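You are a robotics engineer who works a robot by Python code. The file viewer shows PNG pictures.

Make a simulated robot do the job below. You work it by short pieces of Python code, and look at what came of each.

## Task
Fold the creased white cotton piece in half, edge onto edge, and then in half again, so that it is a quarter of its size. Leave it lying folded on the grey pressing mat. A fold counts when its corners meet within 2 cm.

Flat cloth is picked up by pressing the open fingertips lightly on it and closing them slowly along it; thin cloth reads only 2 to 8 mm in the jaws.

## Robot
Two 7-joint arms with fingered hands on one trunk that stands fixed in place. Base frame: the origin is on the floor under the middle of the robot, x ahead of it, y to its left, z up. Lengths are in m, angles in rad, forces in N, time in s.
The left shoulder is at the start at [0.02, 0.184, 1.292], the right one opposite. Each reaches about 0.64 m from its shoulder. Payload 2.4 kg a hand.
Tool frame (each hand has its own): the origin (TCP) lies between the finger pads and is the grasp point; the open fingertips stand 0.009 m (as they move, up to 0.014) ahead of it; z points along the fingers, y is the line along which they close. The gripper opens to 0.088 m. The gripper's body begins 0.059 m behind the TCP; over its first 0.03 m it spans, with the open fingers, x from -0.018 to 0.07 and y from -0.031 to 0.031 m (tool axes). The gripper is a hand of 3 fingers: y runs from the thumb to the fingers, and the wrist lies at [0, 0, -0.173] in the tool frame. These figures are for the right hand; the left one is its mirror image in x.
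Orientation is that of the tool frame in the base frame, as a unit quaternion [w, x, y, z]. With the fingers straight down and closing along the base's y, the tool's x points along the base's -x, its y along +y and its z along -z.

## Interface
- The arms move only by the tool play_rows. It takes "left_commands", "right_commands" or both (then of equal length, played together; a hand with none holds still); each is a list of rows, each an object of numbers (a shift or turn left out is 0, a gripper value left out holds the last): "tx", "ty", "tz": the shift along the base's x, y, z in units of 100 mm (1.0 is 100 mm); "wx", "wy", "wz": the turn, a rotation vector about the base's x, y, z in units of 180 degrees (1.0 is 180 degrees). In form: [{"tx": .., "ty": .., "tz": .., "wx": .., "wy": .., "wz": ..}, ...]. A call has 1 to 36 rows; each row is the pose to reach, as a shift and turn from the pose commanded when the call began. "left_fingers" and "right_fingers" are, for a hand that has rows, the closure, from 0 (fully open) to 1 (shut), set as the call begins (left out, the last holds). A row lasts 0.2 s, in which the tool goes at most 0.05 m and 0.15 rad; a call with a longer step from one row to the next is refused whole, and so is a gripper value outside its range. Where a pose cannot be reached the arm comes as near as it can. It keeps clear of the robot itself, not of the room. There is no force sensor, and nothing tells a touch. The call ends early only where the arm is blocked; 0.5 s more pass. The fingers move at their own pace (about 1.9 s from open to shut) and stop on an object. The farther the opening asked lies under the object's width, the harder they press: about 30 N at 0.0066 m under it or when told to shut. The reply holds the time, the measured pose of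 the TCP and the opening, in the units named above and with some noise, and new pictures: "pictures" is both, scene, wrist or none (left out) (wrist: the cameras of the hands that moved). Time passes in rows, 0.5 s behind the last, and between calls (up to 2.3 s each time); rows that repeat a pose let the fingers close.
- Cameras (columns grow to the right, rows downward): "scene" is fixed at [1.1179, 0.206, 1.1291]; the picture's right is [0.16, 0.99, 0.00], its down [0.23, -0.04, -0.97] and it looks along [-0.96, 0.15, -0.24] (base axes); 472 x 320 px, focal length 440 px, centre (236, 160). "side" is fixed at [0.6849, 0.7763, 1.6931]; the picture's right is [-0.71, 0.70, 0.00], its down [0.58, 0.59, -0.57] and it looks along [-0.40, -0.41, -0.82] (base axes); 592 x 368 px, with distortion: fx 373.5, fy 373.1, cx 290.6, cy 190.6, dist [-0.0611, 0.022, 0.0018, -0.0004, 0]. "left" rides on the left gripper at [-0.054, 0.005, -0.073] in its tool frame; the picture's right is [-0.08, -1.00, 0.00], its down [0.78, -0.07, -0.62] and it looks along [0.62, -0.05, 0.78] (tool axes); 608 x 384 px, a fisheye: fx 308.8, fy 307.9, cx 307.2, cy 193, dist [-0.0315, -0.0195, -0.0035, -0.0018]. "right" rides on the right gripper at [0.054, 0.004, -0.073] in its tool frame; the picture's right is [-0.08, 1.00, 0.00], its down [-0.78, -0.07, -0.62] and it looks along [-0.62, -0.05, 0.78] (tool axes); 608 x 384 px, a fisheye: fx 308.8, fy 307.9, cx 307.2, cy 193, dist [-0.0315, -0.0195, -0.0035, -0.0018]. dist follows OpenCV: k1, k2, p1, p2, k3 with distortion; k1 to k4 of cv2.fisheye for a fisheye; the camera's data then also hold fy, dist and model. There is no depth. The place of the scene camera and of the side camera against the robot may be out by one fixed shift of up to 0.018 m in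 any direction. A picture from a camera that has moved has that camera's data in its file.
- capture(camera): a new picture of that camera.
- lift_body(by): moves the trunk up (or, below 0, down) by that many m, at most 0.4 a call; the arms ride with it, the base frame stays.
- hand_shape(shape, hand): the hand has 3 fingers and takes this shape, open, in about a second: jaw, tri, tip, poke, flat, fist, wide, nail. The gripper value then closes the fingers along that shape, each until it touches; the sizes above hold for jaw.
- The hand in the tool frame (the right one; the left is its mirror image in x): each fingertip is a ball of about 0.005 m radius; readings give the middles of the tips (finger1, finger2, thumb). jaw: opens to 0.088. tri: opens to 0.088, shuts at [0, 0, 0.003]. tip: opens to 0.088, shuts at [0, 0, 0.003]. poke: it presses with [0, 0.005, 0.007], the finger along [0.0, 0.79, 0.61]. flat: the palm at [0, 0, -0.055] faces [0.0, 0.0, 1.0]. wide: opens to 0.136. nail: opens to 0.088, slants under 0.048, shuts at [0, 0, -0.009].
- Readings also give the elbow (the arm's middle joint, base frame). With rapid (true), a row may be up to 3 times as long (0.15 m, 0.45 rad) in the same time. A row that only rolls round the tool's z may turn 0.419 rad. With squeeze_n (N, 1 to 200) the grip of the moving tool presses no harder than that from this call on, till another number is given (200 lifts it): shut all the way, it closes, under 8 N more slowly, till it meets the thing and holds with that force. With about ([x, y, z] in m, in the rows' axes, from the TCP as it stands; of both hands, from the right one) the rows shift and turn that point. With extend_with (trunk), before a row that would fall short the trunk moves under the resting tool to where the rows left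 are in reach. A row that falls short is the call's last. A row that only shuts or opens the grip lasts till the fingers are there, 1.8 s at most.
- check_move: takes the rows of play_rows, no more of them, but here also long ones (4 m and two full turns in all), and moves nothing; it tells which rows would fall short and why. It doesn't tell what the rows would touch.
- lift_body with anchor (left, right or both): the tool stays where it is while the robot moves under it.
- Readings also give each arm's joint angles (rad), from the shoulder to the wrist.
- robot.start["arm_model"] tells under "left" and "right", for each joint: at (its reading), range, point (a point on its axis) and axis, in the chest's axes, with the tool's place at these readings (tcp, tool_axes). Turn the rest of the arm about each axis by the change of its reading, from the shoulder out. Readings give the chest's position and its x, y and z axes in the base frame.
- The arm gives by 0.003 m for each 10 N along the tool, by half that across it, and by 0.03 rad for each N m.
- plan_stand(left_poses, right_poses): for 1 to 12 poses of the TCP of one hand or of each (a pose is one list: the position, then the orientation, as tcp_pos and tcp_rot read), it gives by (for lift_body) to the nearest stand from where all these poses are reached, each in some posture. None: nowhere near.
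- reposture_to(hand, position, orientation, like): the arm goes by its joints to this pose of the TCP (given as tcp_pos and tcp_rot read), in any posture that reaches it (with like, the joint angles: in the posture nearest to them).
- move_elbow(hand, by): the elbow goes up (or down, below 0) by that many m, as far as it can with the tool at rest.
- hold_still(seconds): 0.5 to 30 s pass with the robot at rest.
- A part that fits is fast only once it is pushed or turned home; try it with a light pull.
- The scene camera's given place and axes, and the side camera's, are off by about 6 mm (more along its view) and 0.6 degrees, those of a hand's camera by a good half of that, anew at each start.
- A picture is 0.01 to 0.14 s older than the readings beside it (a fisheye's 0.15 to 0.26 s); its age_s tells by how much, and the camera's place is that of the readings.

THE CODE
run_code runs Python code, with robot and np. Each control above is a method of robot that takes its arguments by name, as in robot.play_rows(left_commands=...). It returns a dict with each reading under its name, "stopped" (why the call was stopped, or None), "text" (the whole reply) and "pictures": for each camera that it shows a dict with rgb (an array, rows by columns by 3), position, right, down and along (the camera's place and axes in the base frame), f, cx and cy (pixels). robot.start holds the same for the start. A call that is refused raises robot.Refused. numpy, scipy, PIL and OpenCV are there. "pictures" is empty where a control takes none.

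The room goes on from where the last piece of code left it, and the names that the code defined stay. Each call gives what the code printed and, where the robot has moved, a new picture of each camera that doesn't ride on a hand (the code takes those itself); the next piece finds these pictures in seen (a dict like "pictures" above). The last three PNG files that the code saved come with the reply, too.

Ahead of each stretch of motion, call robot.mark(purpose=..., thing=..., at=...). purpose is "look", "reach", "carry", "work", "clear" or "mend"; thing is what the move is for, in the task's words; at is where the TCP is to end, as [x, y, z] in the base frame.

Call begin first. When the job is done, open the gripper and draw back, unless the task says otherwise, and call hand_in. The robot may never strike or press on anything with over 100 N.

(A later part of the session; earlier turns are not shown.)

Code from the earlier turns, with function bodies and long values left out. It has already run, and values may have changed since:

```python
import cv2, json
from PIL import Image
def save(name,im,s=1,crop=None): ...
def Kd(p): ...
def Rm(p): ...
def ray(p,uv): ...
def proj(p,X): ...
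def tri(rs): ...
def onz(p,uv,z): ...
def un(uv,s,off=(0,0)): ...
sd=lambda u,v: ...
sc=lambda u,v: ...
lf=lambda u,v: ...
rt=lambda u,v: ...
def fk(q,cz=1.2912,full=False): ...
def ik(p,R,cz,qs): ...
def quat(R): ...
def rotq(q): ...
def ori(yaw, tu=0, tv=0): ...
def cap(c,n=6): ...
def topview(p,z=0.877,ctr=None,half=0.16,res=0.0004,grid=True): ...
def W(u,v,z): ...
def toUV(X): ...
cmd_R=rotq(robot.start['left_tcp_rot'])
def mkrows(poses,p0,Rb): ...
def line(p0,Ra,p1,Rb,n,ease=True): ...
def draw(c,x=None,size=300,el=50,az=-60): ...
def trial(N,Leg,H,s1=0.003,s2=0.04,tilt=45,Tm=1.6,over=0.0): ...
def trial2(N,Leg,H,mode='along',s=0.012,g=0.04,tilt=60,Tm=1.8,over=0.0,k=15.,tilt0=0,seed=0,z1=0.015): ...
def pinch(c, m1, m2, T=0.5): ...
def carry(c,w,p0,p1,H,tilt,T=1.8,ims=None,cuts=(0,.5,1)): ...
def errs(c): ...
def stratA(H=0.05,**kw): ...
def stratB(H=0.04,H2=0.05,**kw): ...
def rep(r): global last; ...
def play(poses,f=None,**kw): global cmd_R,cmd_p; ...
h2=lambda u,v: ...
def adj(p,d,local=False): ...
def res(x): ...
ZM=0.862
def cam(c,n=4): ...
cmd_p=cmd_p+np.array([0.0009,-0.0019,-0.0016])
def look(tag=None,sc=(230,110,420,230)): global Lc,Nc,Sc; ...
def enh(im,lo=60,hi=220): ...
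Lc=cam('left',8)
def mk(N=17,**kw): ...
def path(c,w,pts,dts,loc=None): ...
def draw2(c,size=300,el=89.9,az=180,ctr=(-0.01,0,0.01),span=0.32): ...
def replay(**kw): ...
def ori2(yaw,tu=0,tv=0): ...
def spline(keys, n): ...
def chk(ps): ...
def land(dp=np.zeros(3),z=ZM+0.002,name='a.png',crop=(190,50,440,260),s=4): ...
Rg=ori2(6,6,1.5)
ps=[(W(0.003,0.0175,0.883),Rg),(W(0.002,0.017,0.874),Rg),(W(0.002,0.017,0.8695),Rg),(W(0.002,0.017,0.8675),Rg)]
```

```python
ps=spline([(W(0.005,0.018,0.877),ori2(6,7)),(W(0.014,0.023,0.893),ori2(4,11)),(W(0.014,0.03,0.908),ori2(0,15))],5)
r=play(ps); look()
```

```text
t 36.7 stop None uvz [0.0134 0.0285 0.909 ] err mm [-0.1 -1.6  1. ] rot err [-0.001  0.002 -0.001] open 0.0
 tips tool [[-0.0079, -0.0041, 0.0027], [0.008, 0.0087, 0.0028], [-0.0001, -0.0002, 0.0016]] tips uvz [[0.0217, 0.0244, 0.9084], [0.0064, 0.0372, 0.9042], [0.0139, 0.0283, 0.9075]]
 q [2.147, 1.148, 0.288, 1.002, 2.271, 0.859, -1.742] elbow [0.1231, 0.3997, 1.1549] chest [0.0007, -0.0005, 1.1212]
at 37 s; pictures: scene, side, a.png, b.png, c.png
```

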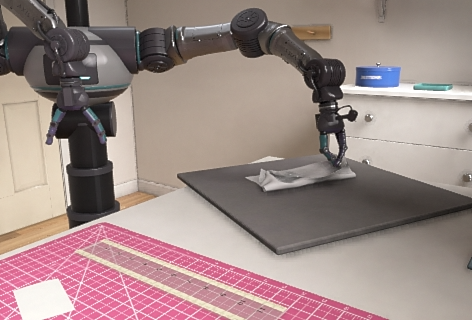

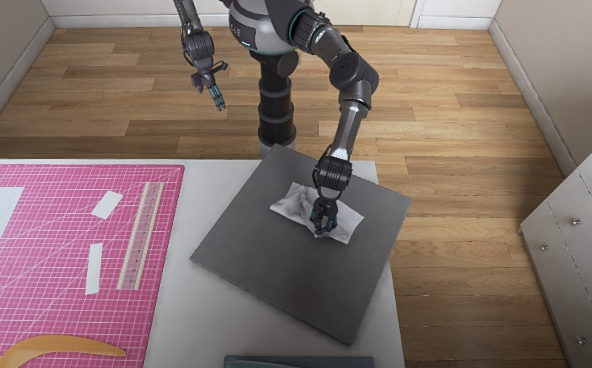

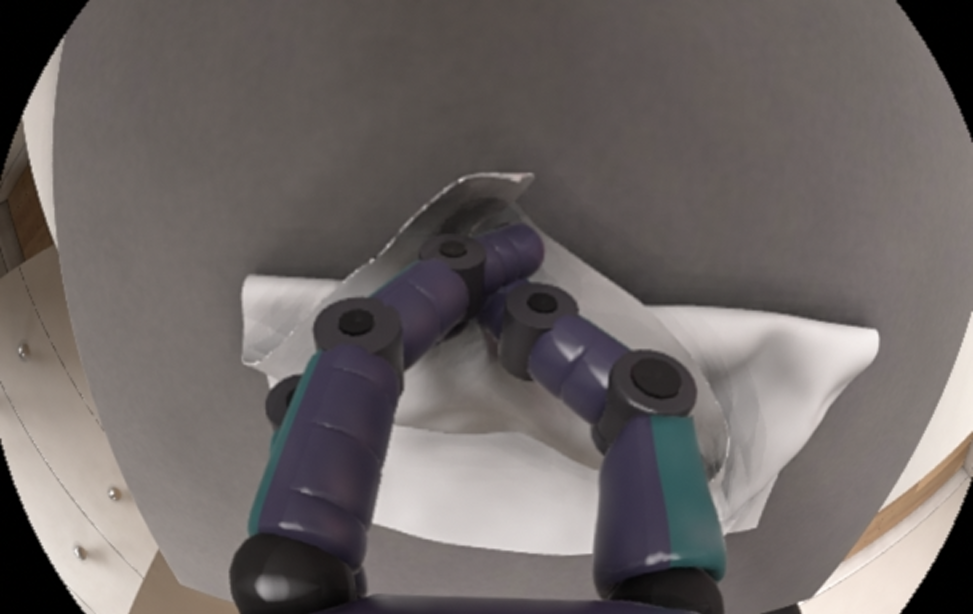

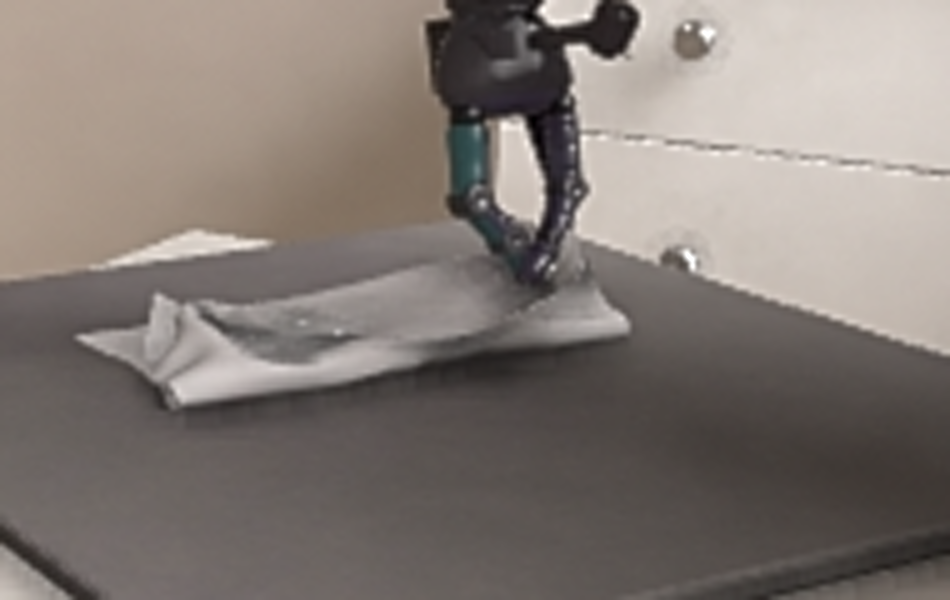

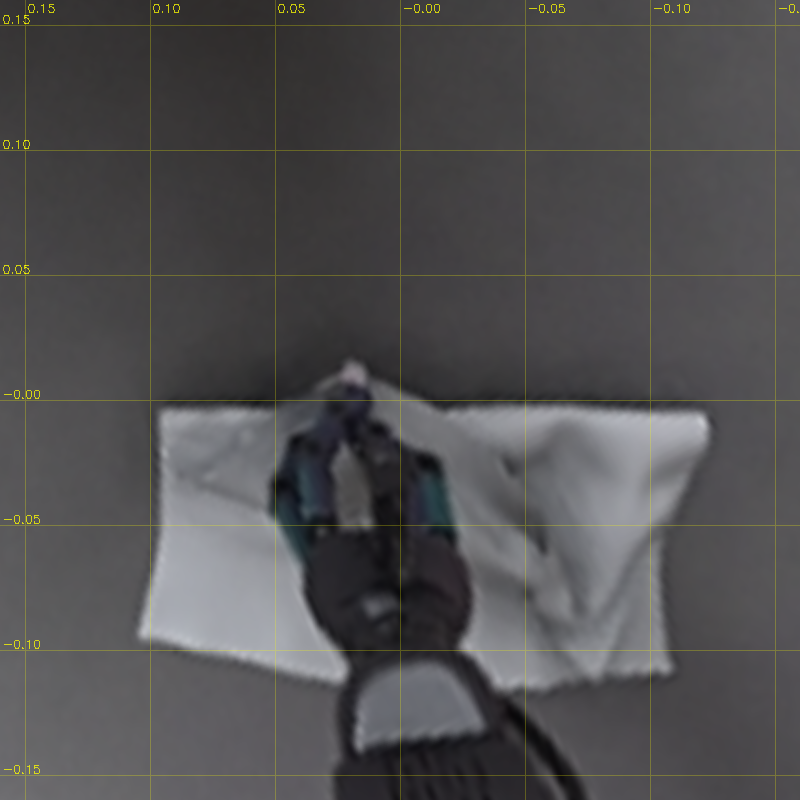

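```python
Lc=cam('left',8);Nc=cam('scene',8);Sc=cam('side',8)
save('a.png',enh(Lc['rgb'],70,220),5,(380,170,570,350)); save('b.png',enh(Nc['rgb'],50,220),9,(238,145,365,200)); save('c.png',enh(Sc['rgb'],50,200),10,(262,172,372,252))
```

```text
at 37 s; pictures: a.png, b.png, c.png
```

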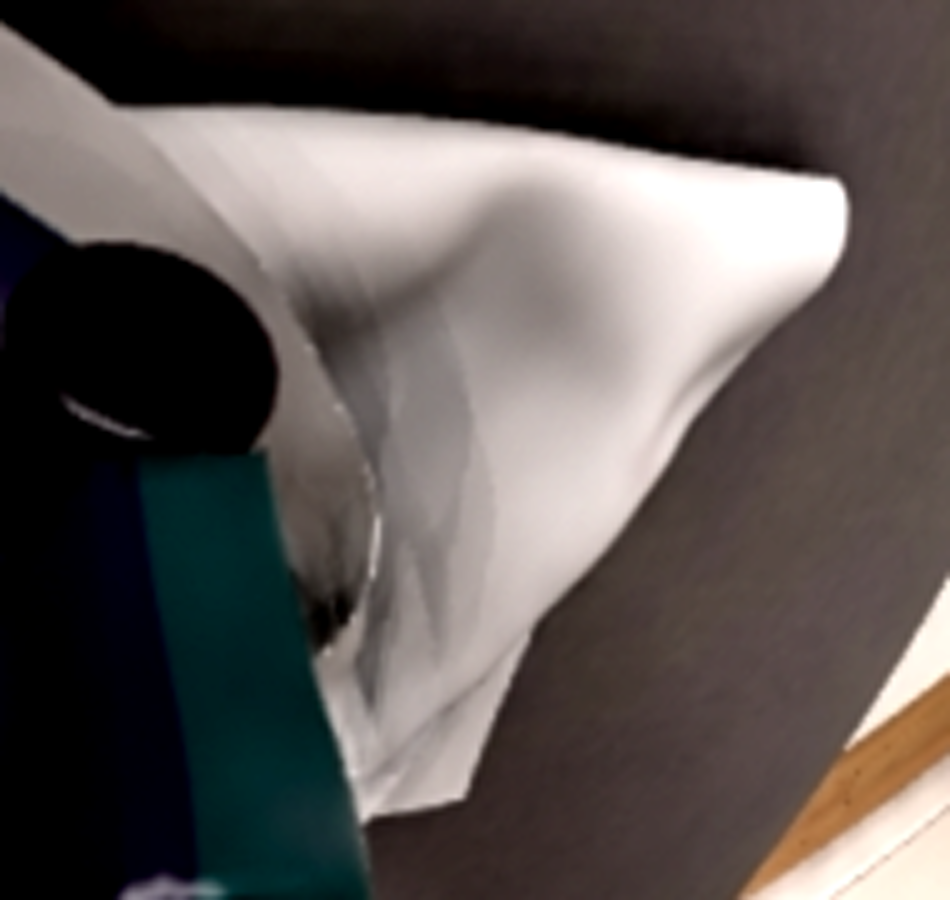

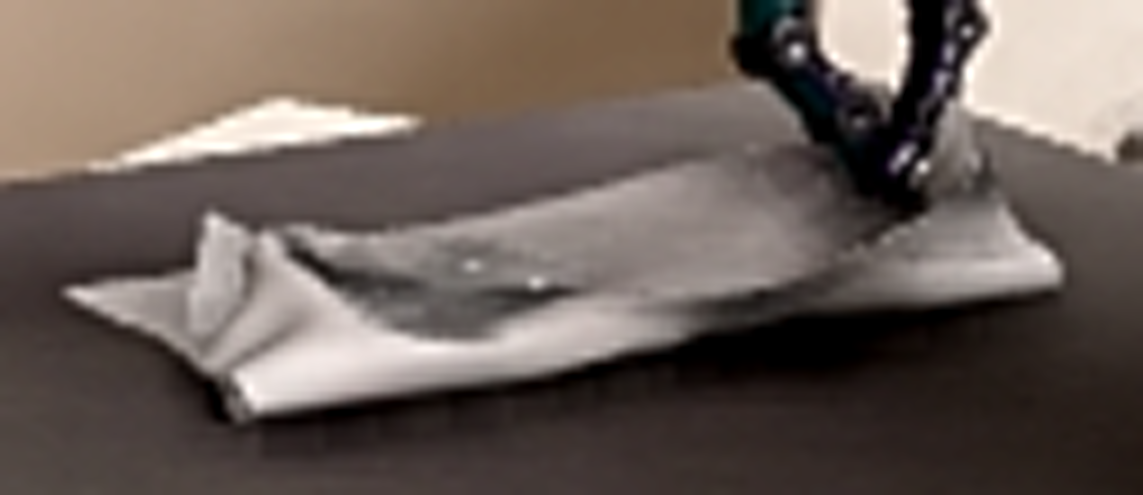

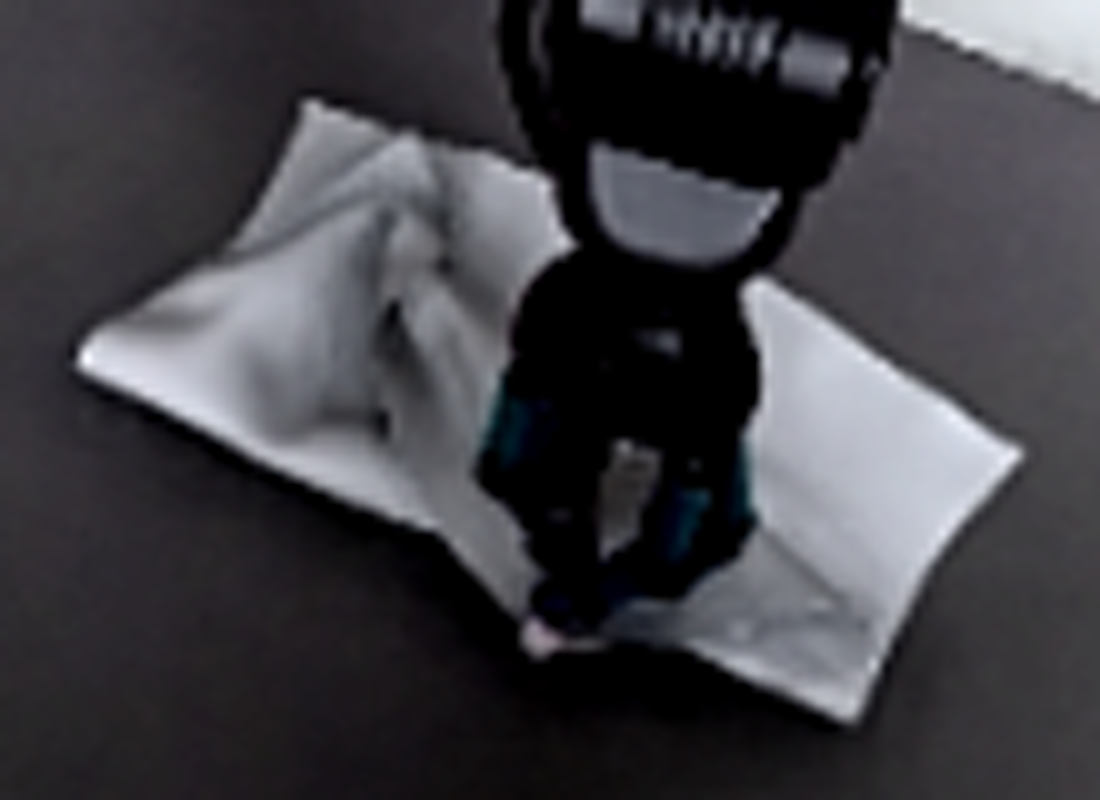

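```python
ps=spline([(W(0.009,0.042,0.919),ori2(-8,19)),(W(-0.004,0.054,0.925),ori2(-16,25))],4)
r=play(ps); look()
```

```text
t 37.9 stop None uvz [-0.0034  0.0552  0.9253] err mm [0.2 1.4 0.3] rot err [-0.002 -0.005 -0.005] open 0.0
 tips tool [[-0.0079, -0.0041, 0.0027], [0.008, 0.0087, 0.0028], [-0.0001, -0.0002, 0.0016]] tips uvz [[0.0034, 0.049, 0.9262], [-0.0067, 0.0653, 0.9193], [-0.0027, 0.0548, 0.9239]]
 q [2.52, 1.454, 0.269, 1.096, 2.056, 0.913, -2.105] elbow [0.0595, 0.4217, 1.1357] chest [0.0007, -0.0004, 1.1212]
at 38 s; pictures: scene, side, a.png, b.png, c.png
```

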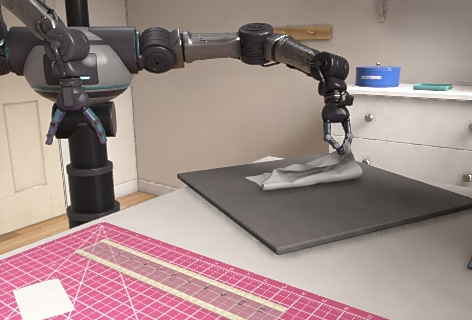

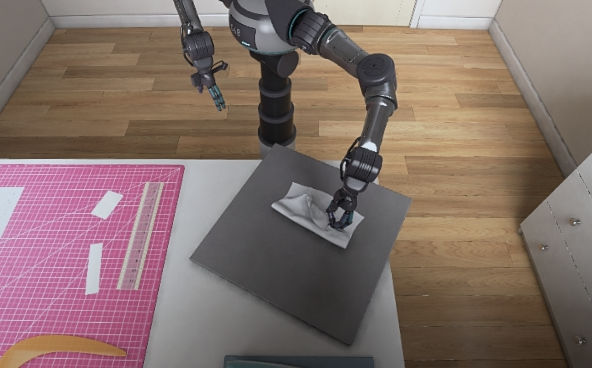

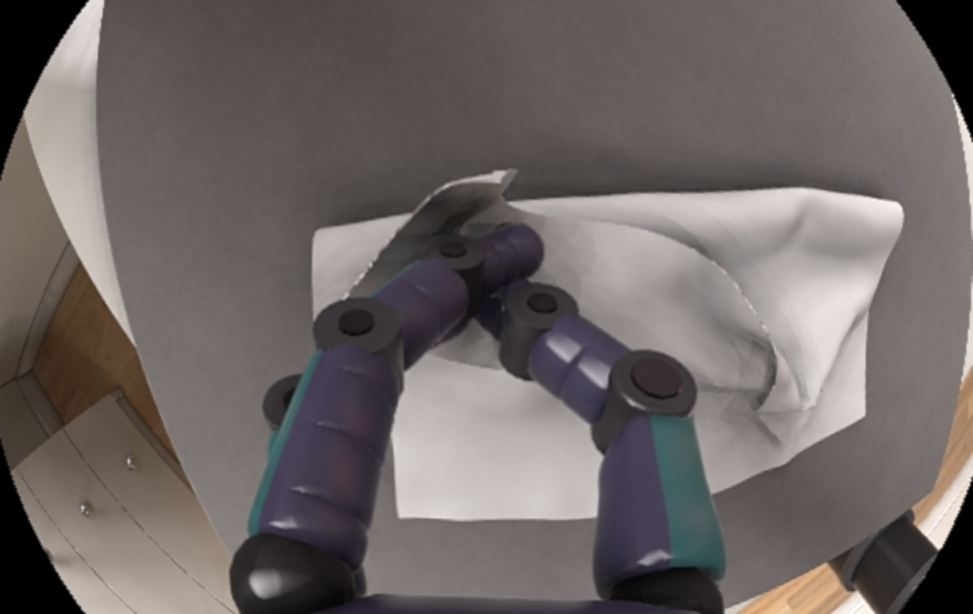

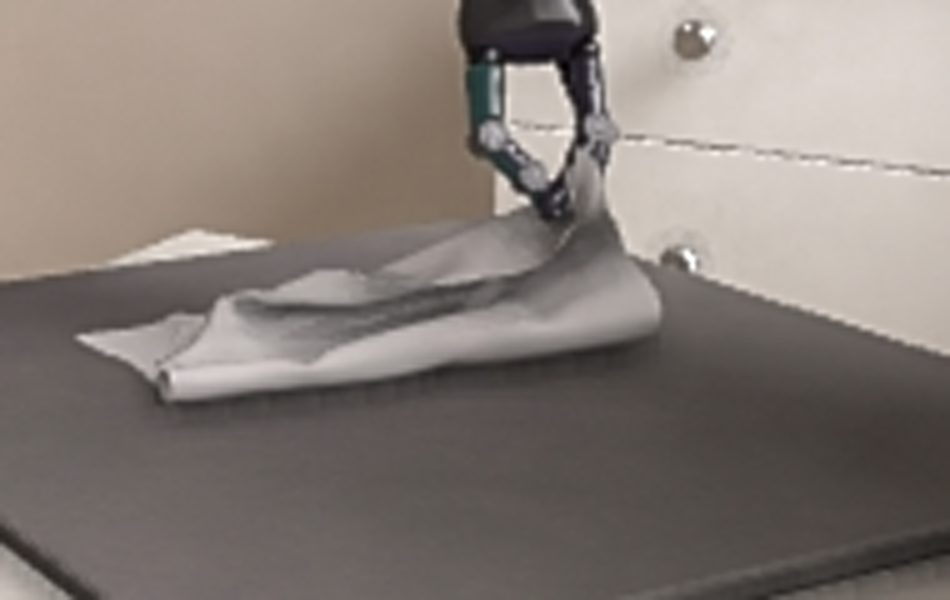

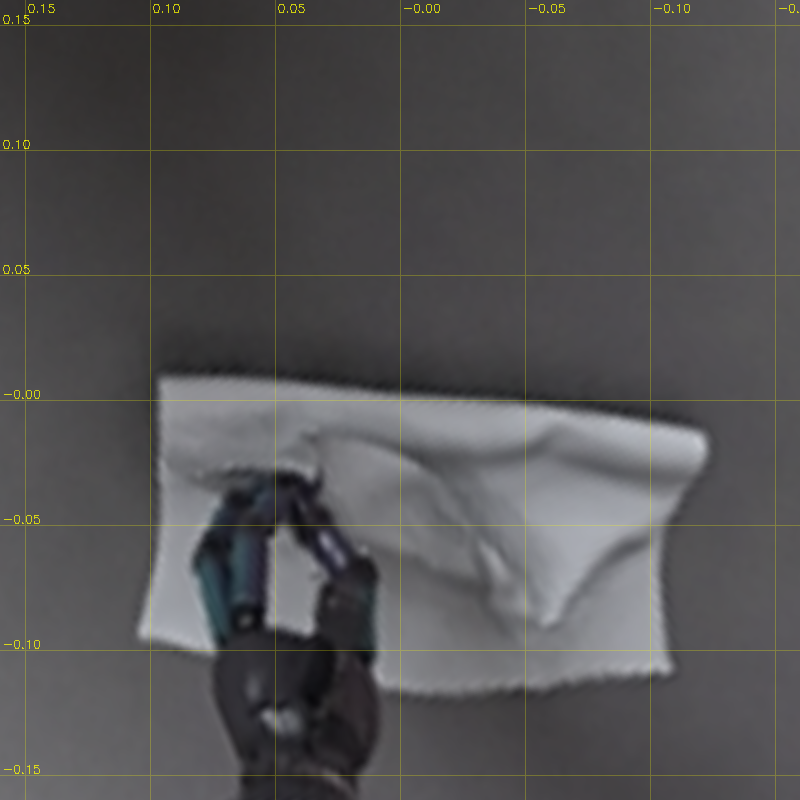

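```python
ps=spline([(W(-0.035,0.066,0.915),ori2(-25,37)),(W(-0.06,0.075,0.898),ori2(-32,49)),(W(-0.072,0.079,0.885),ori2(-36,56))],8)
if chk(ps): r=play(ps); look()
```

```text
every row is in reach
left fingertips at the last pose, as now bent (base frame): [[0.248, 0.537, 0.89], [0.244, 0.552, 0.877], [0.245, 0.543, 0.884]]
t 40.1 stop None uvz [-0.0727  0.0785  0.8856] err mm [-0.5 -0.7  0.6] rot err [-0.001 -0.003  0.006] open 0.0
 tips tool [[-0.0079, -0.0041, 0.0027], [0.008, 0.0087, 0.0028], [-0.0001, -0.0002, 0.0016]] tips uvz [[-0.0697, 0.0713, 0.8907], [-0.0693, 0.0868, 0.8774], [-0.0717, 0.0775, 0.8848]]
 q [2.777, 2.145, 0.799, 0.929, 1.906, 1.29, -3.016] elbow [-0.0007, 0.3968, 1.0073] chest [0.0005, -0.0003, 1.1226]
at 40 s; pictures: scene, side, a.png, b.png, c.png
```

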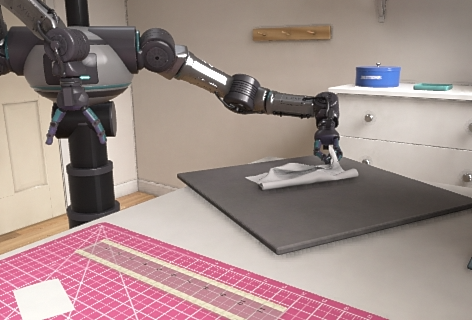

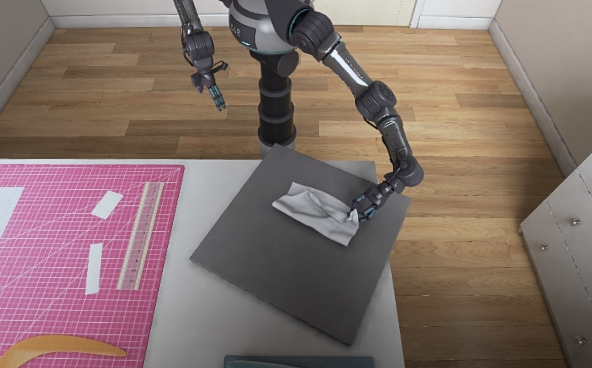

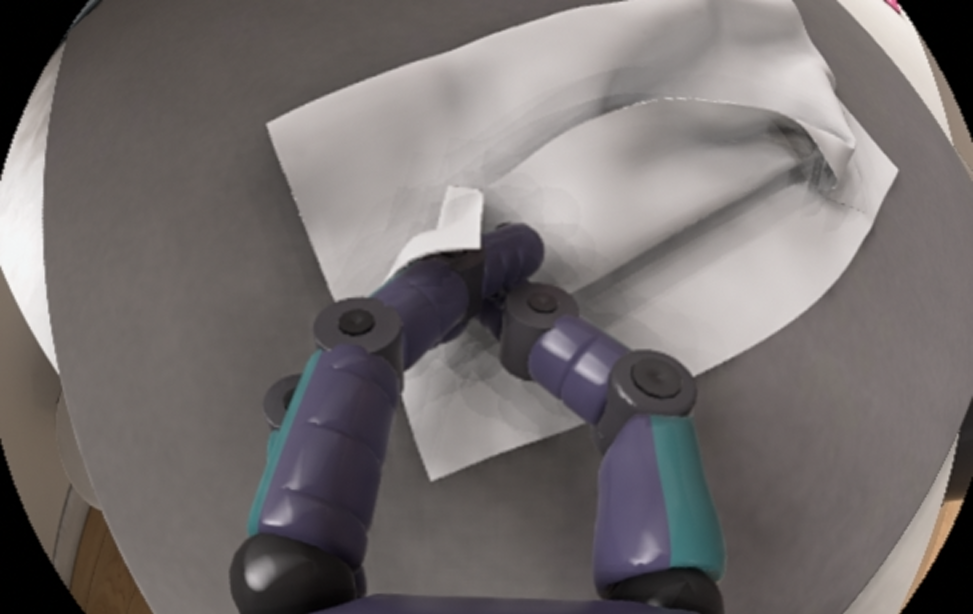

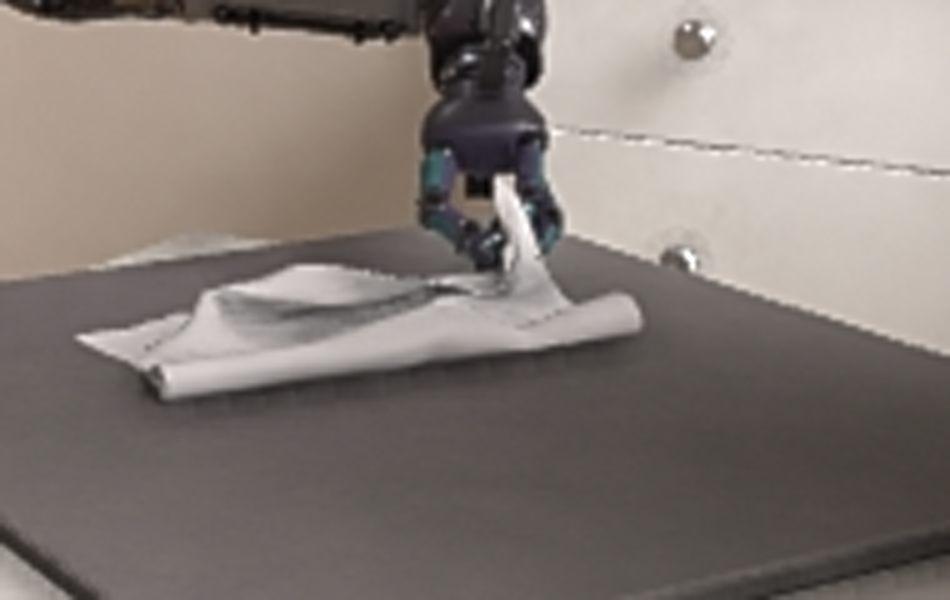

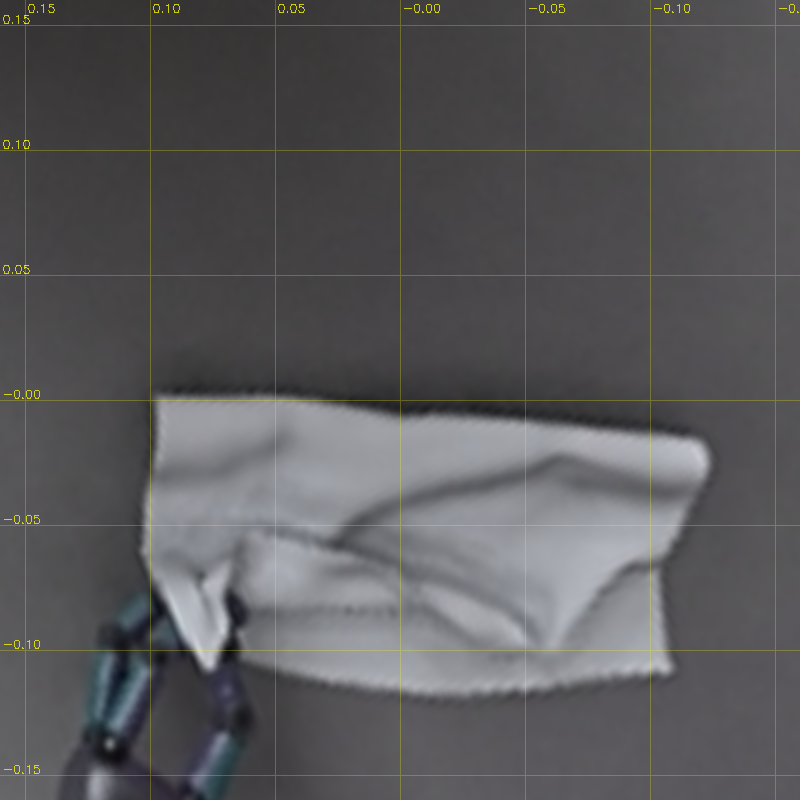

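```python
R1=ori2(-33,58)
ps=[(W(-0.072,0.079,0.882),ori2(-35,58))]*3+[(W(-0.078,0.083,0.882),R1),(W(-0.09,0.091,0.884),ori2(-30,57)),(W(-0.104,0.099,0.889),ori2(-26,54)),(W(-0.114,0.10,0.903),ori2(-22,49)),(W(-0.112,0.09,0.925),ori2(-16,42)),(W(-0.10,0.07,0.945),ori2(-10,35))]
if chk(ps):
    robot.mark(purpose='clear',thing='white cotton piece',at=[float(x) for x in ps[-1][0]])
    r=play(ps,f=0.75,squeeze_n=200); look()
```

```text
every row is in reach
left fingertips at the last pose, as now bent (base frame): [[0.228, 0.523, 0.948], [0.213, 0.534, 0.938], [0.22, 0.526, 0.944]]
Traceback (most recent call last):
  File "code36", line 6, in <module>
    r=play(ps,f=0.75,squeeze_n=200); look()
  File "code10", line 14, in play
    r=robot.play_rows(**a); cmd_p=np.array(poses[-1][0],float); cmd_R=poses[-1][1]; rep(r); LOG.append(r['text'])
Refused: row 8 steps farther than a row can; nothing moved
at 40 s; pictures: scene, side
```

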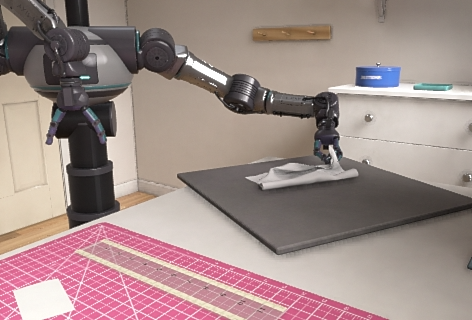

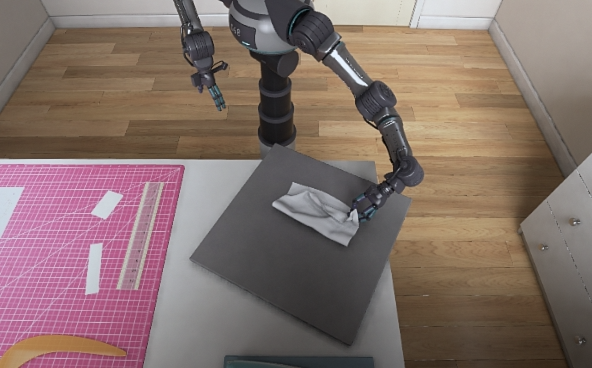

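```python
ps[7]=(ps[7][0],ori2(-17,43)); ps[8]=(ps[8][0],ori2(-12,37))
r=play(ps,f=0.75,squeeze_n=200); look()
```

```text
t 42.3 stop None uvz [-0.1014  0.0714  0.9442] err mm [-1.8  0.9 -0.8] rot err [0.007 0.002 0.005] open 0.0225
 tips tool [[-0.0076, 0.016, 0.0021], [0.0076, 0.0155, 0.0038], [0.0, -0.0168, 0.0026]] tips uvz [[-0.091, 0.0856, 0.9472], [-0.102, 0.0874, 0.9367], [-0.1033, 0.0547, 0.942]]
 q [2.258, 2.192, 1.204, 1.688, 1.438, 1.218, -1.957] elbow [-0.0661, 0.3933, 1.0385] chest [0.0004, -0.0003, 1.1224]
at 42 s; pictures: scene, side, a.png, b.png, c.png
```

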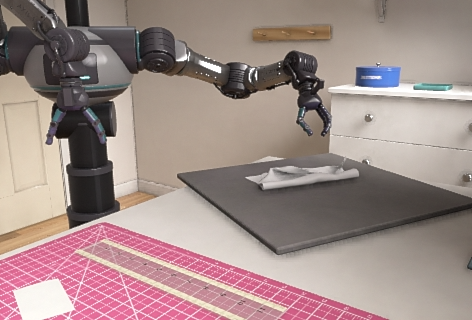

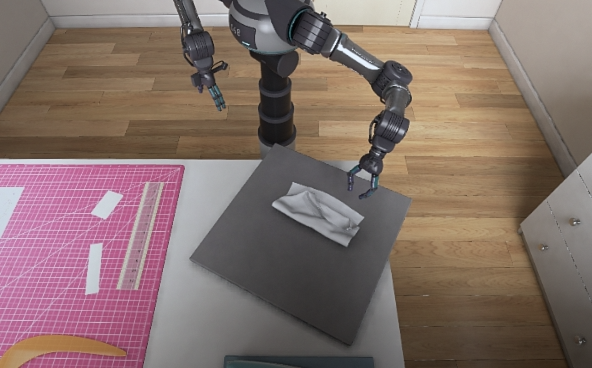

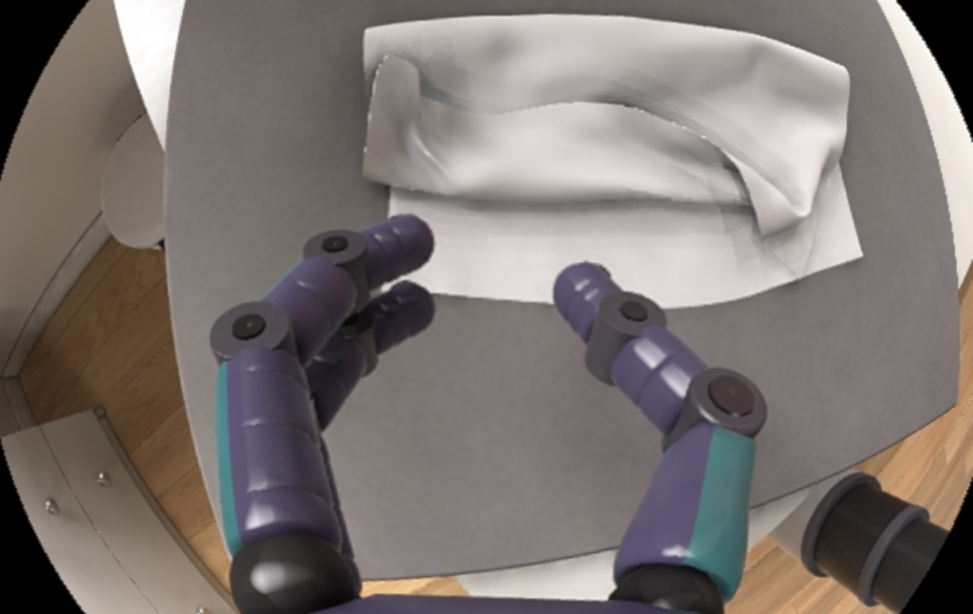

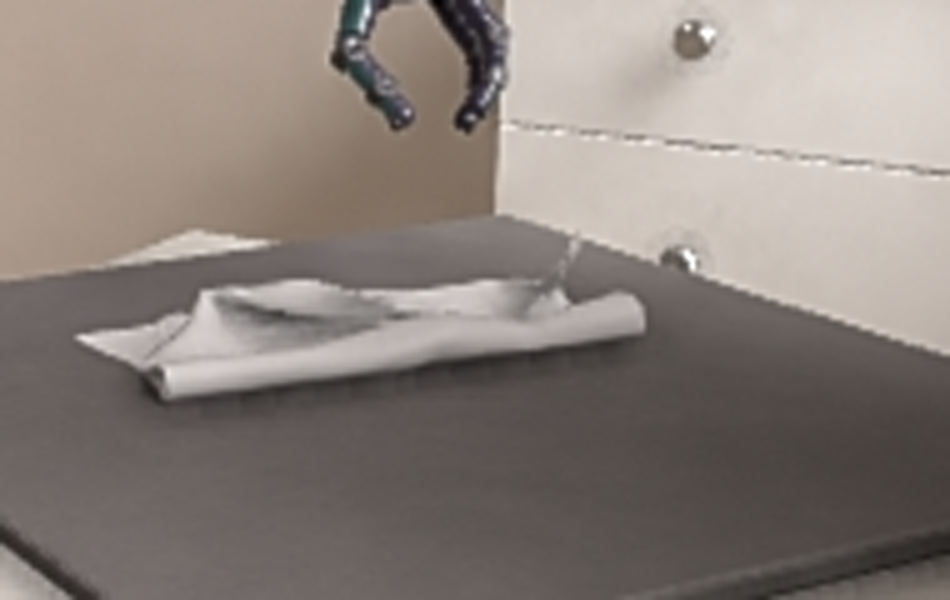

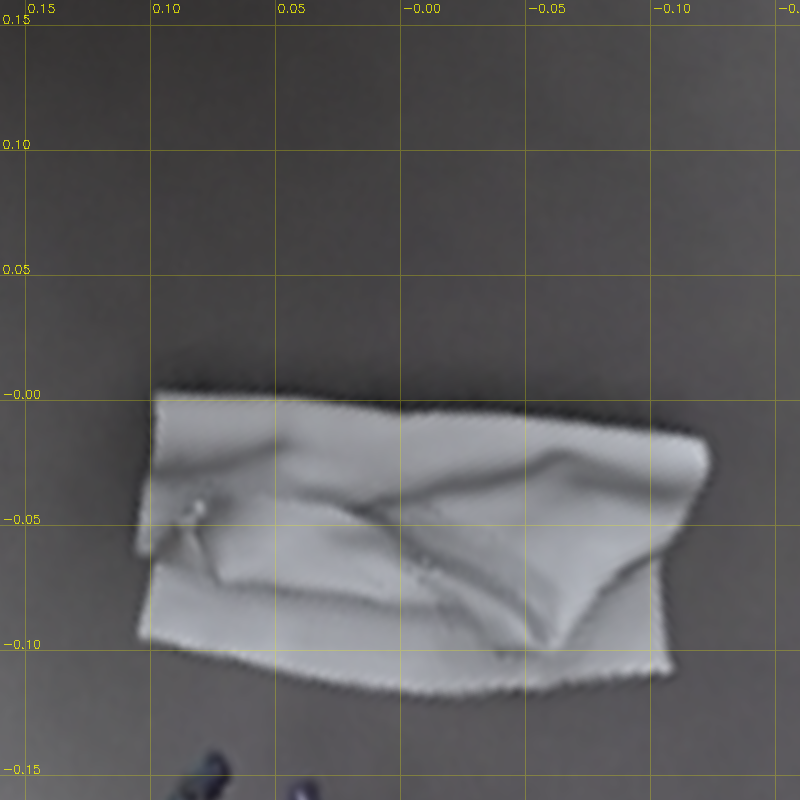

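```python
Lc=cam('left',8);Nc=cam('scene',8);Sc=cam('side',8)
save('a.png',enh(Lc['rgb'],70,240),4,(215,0,550,205)); save('b.png',enh(Nc['rgb'],50,220),10,(238,148,365,195)); save('c.png',enh(Sc['rgb'],50,200),10,(262,172,372,252))
```

```text
at 42 s; pictures: a.png, b.png, c.png
```

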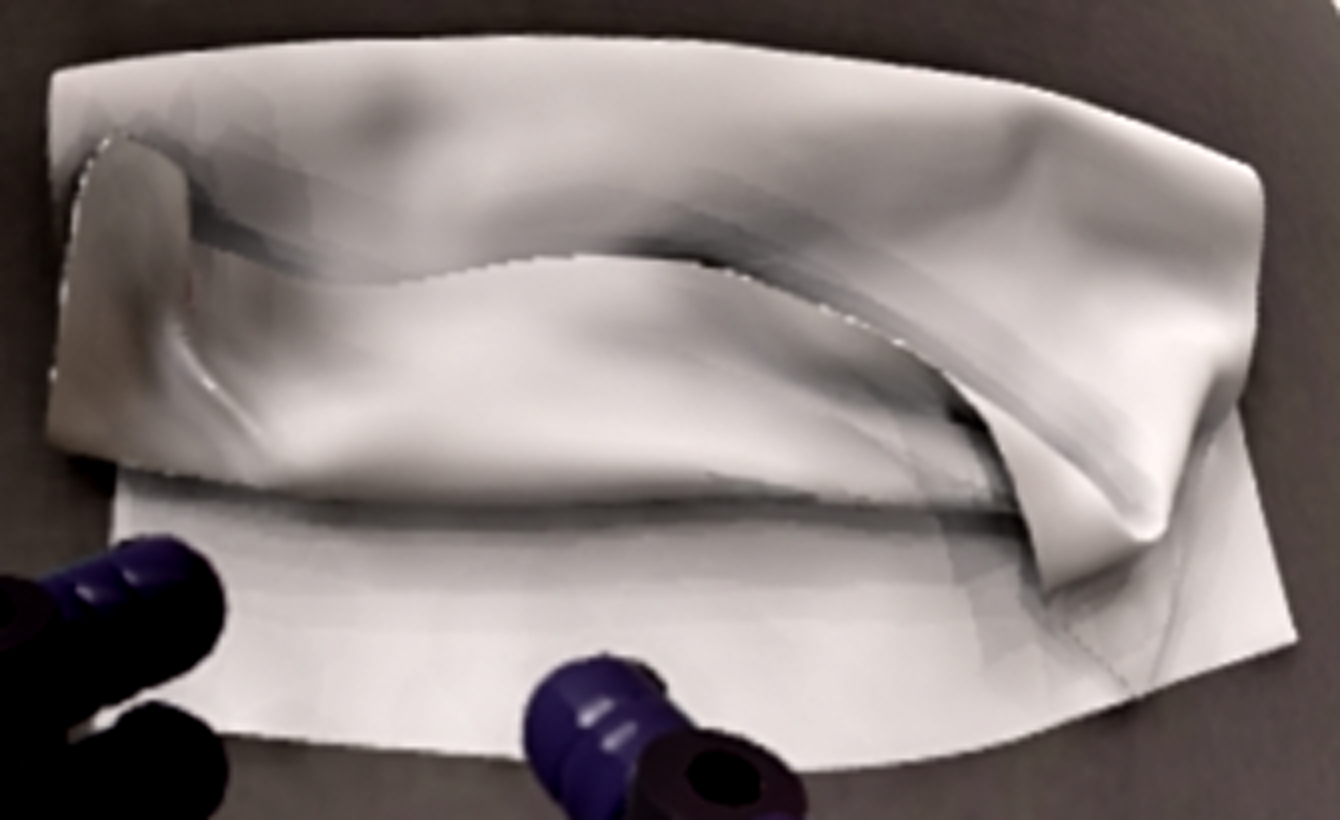

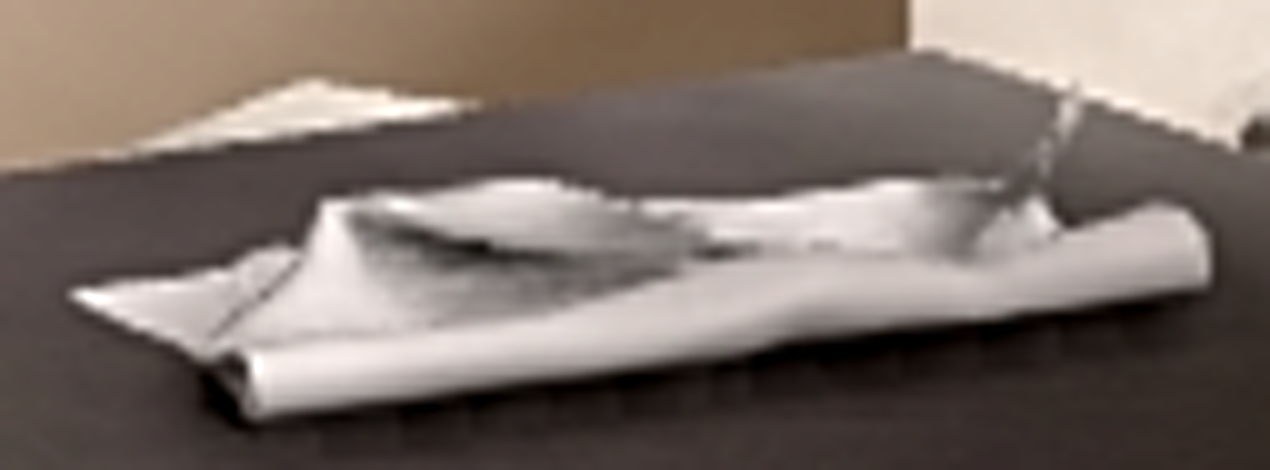

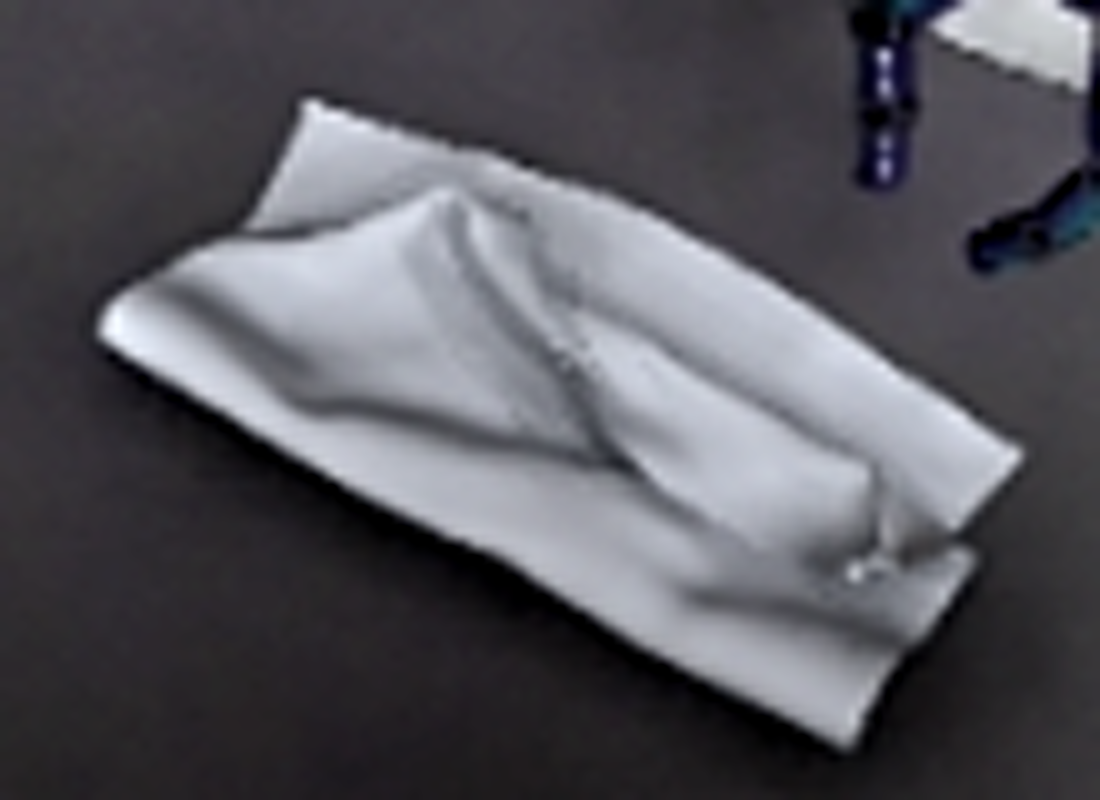

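```python
wl=lambda u,v:un((u,v),4,(215,0)); wn=lambda u,v:un((u,v),10,(238,148)); ws=lambda u,v:un((u,v),10,(262,172))
for n,o in {'Ctip':[(Lc,wl(120,135)),(Nc,wn(1072,88)),(Sc,ws(858,572))],'pucker':[(Lc,wl(1148,535)),(Nc,wn(328,203)),(Sc,ws(448,188))],
 'hemL':[(Lc,wl(50,435)),(Nc,wn(1052,225)),(Sc,ws(975,555))],'foldL':[(Lc,wl(52,78)),(Nc,wn(1205,250)),(Sc,ws(852,748))],'foldR':[(Lc,wl(1258,175)),(Nc,wn(250,375)),(Sc,ws(100,330))]}.items():
    X,e=tri([ray(p,uv) for p,uv in o]); print(n,toUV(X),e)
print('D',toUV(onz(Lc,wl(1138,695),ZM+0.003)),'A',toUV(onz(Lc,wl(1297,638),ZM+0.002)))
# hem edge: epipolar candidates drawn in the scene picture
im=cv2.resize(enh(Nc['rgb'],50,220)[148:195,238:365],None,fx=10,fy=10,interpolation=cv2.INTER_CUBIC)
for uv in [(200,245),(370,285),(600,255),(750,278),(850,320),(950,375),(1015,510),(600,120),(600,440)]:
    out=[]
    for h in (0.005,0.015,0.025):
        X=onz(Lc,wl(*uv),ZM+h); q=(proj(Nc,X)[0]-[238,148]+0.5)*10; cv2.circle(im,tuple(map(int,q)),3,{0.005:(0,0,255),0.015:(0,255,0),0.025:(255,0,0)}[h],-1); out.append(toUV(X)[:2].round(3).tolist())
    print(uv,out)
Image.fromarray(im).save('a.png')
```

```text
Ctip [-0.0243  0.0866  0.9024] [0.0028, 0.0018, 0.0031]
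pucker [-0.0874 -0.0565  0.8835] [0.0004, 0.0004, 0.0004]
hemL [-0.0555  0.1064  0.8668] [0.0016, 0.003, 0.0038]
foldL [0.0044 0.0999 0.8731] [0.002, 0.002, 0.0023]
foldR [-0.0128 -0.1191  0.8765] [0.0029, 0.0009, 0.002]
D [-0.1128 -0.0648  0.865 ] A [-0.1066 -0.1131  0.864 ]
(200, 245) [[-0.028, 0.082], [-0.032, 0.082], [-0.036, 0.081]]
(370, 285) [[-0.038, 0.058], [-0.041, 0.059], [-0.045, 0.06]]
(600, 255) [[-0.036, 0.023], [-0.039, 0.026], [-0.043, 0.029]]
(750, 278) [[-0.04, -0.001], [-0.044, 0.004], [-0.047, 0.008]]
(850, 320) [[-0.048, -0.017], [-0.051, -0.011], [-0.054, -0.006]]
(950, 375) [[-0.057, -0.034], [-0.06, -0.027], [-0.062, -0.021]]
(1015, 510) [[-0.08, -0.042], [-0.081, -0.035], [-0.083, -0.028]]
(600, 120) [[-0.011, 0.018], [-0.017, 0.022], [-0.022, 0.025]]
(600, 440) [[-0.065, 0.028], [-0.067, 0.031], [-0.069, 0.034]]
at 42 s; pictures: a.png
```

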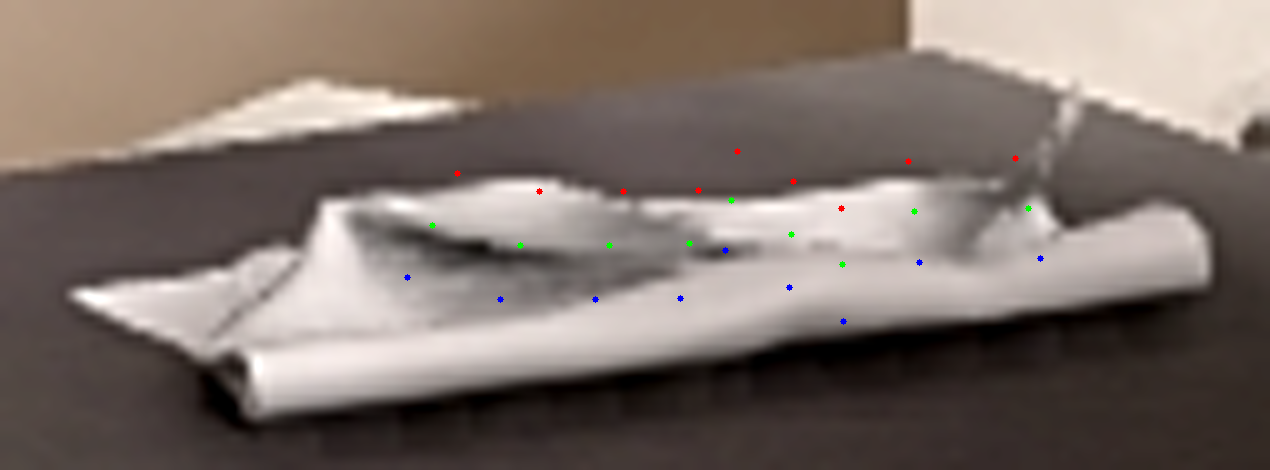

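```python
ps=spline([(W(-0.05,0.052,0.94),ori2(-5,20)),(W(-0.008,0.039,0.922),ori2(0,7)),(W(-0.003,0.037,0.90),ori2(0,5)),(W(-0.009,0.037,0.888),ori2(0,3))],11)
sw=[(W(-0.02,0.037,0.884),ori2(0,1)),(W(-0.035,0.037,0.880),ori2(0,0)),(W(-0.05,0.038,0.878),ori2(0,0)),(W(-0.07,0.039,0.877),ori2(0,2)),(W(-0.09,0.04,0.877),ori2(0,5)),(W(-0.11,0.04,0.877),ori2(0,8)),(W(-0.13,0.04,0.879),ori2(0,10))]
if chk(ps+sw):
    robot.mark(purpose='mend',thing='white cotton piece',at=[float(x) for x in sw[-1][0]])
    r=play(ps,f=0.0); look()
```

```text
every row is in reach
left fingertips at the last pose, as now bent (base frame): [[0.203, 0.506, 0.878], [0.188, 0.501, 0.874], [0.205, 0.472, 0.876]]
t 44.9 stop None uvz [-0.0083  0.0367  0.8877] err mm [ 0.8 -0.  -0.3] rot err [ 0.007 -0.003 -0.001] open 0.0879
 tips tool [[-0.0081, 0.0486, 0.003], [0.0079, 0.0494, 0.003], [0.0004, -0.0498, 0.0036]] tips uvz [[0.0, 0.0853, 0.8854], [-0.0159, 0.0861, 0.8845], [-0.0085, -0.0131, 0.8838]]
 q [1.761, 1.164, 0.794, 0.784, 2.08, 1.162, -1.765] elbow [0.1322, 0.3978, 1.1247] chest [0.0005, -0.0003, 1.1224]
at 45 s; pictures: scene, side, a.png, b.png, c.png
```

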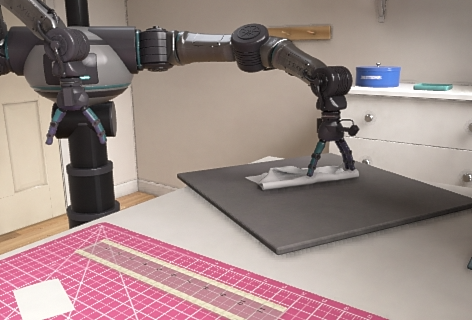

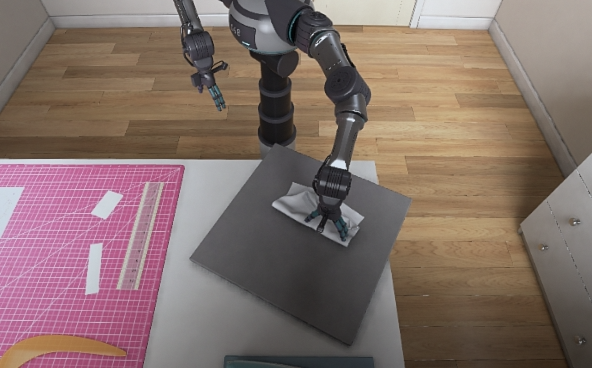

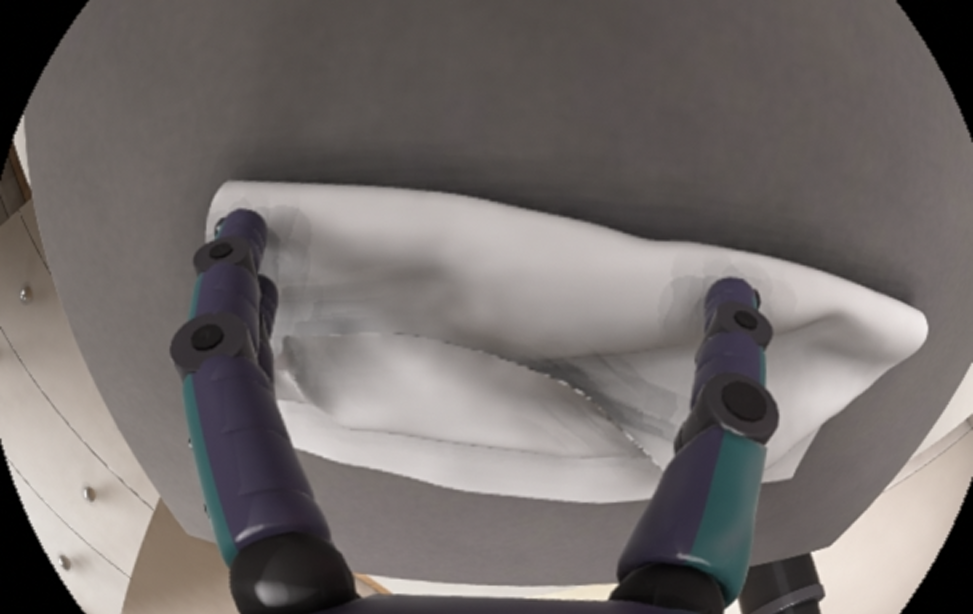

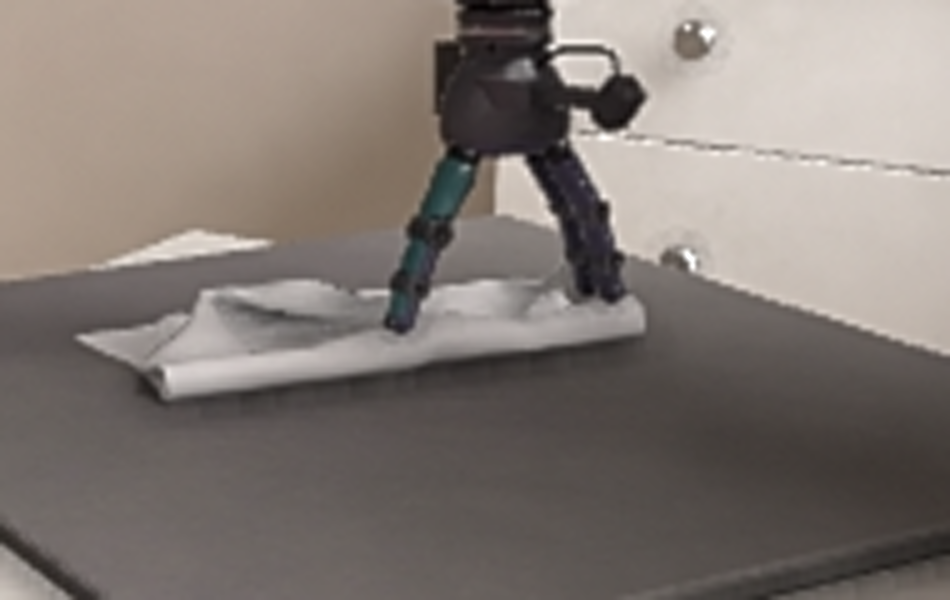

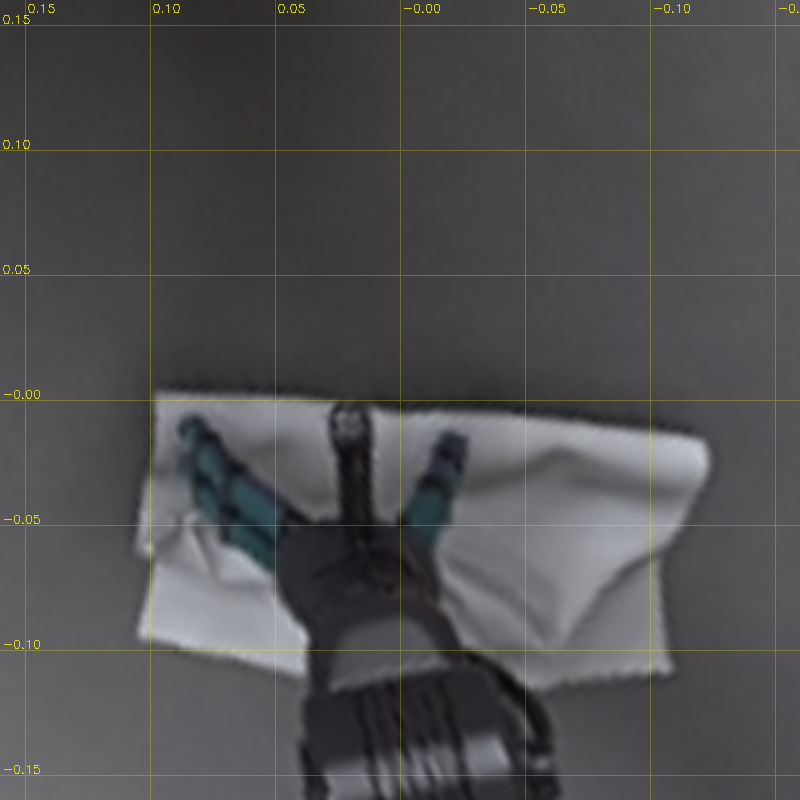

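```python
r=play(sw[:4]); look()
```

```text
t 46.1 stop None uvz [-0.0704  0.0398  0.8775] err mm [-0.6  0.7  0.5] rot err [ 0.005 -0.001  0.001] open 0.0879
 tips tool [[-0.0081, 0.0486, 0.003], [0.0077, 0.0498, 0.0028], [0.0004, -0.0498, 0.0036]] tips uvz [[-0.0622, 0.0885, 0.875], [-0.078, 0.0896, 0.8746], [-0.0706, -0.0099, 0.8737]]
 q [2.061, 1.515, 0.723, 1.276, 1.7, 1.204, -1.531] elbow [0.0575, 0.4249, 1.118] chest [-0.0, 0.0007, 1.1223]
at 46 s; pictures: scene, side, a.png, b.png, c.png
```

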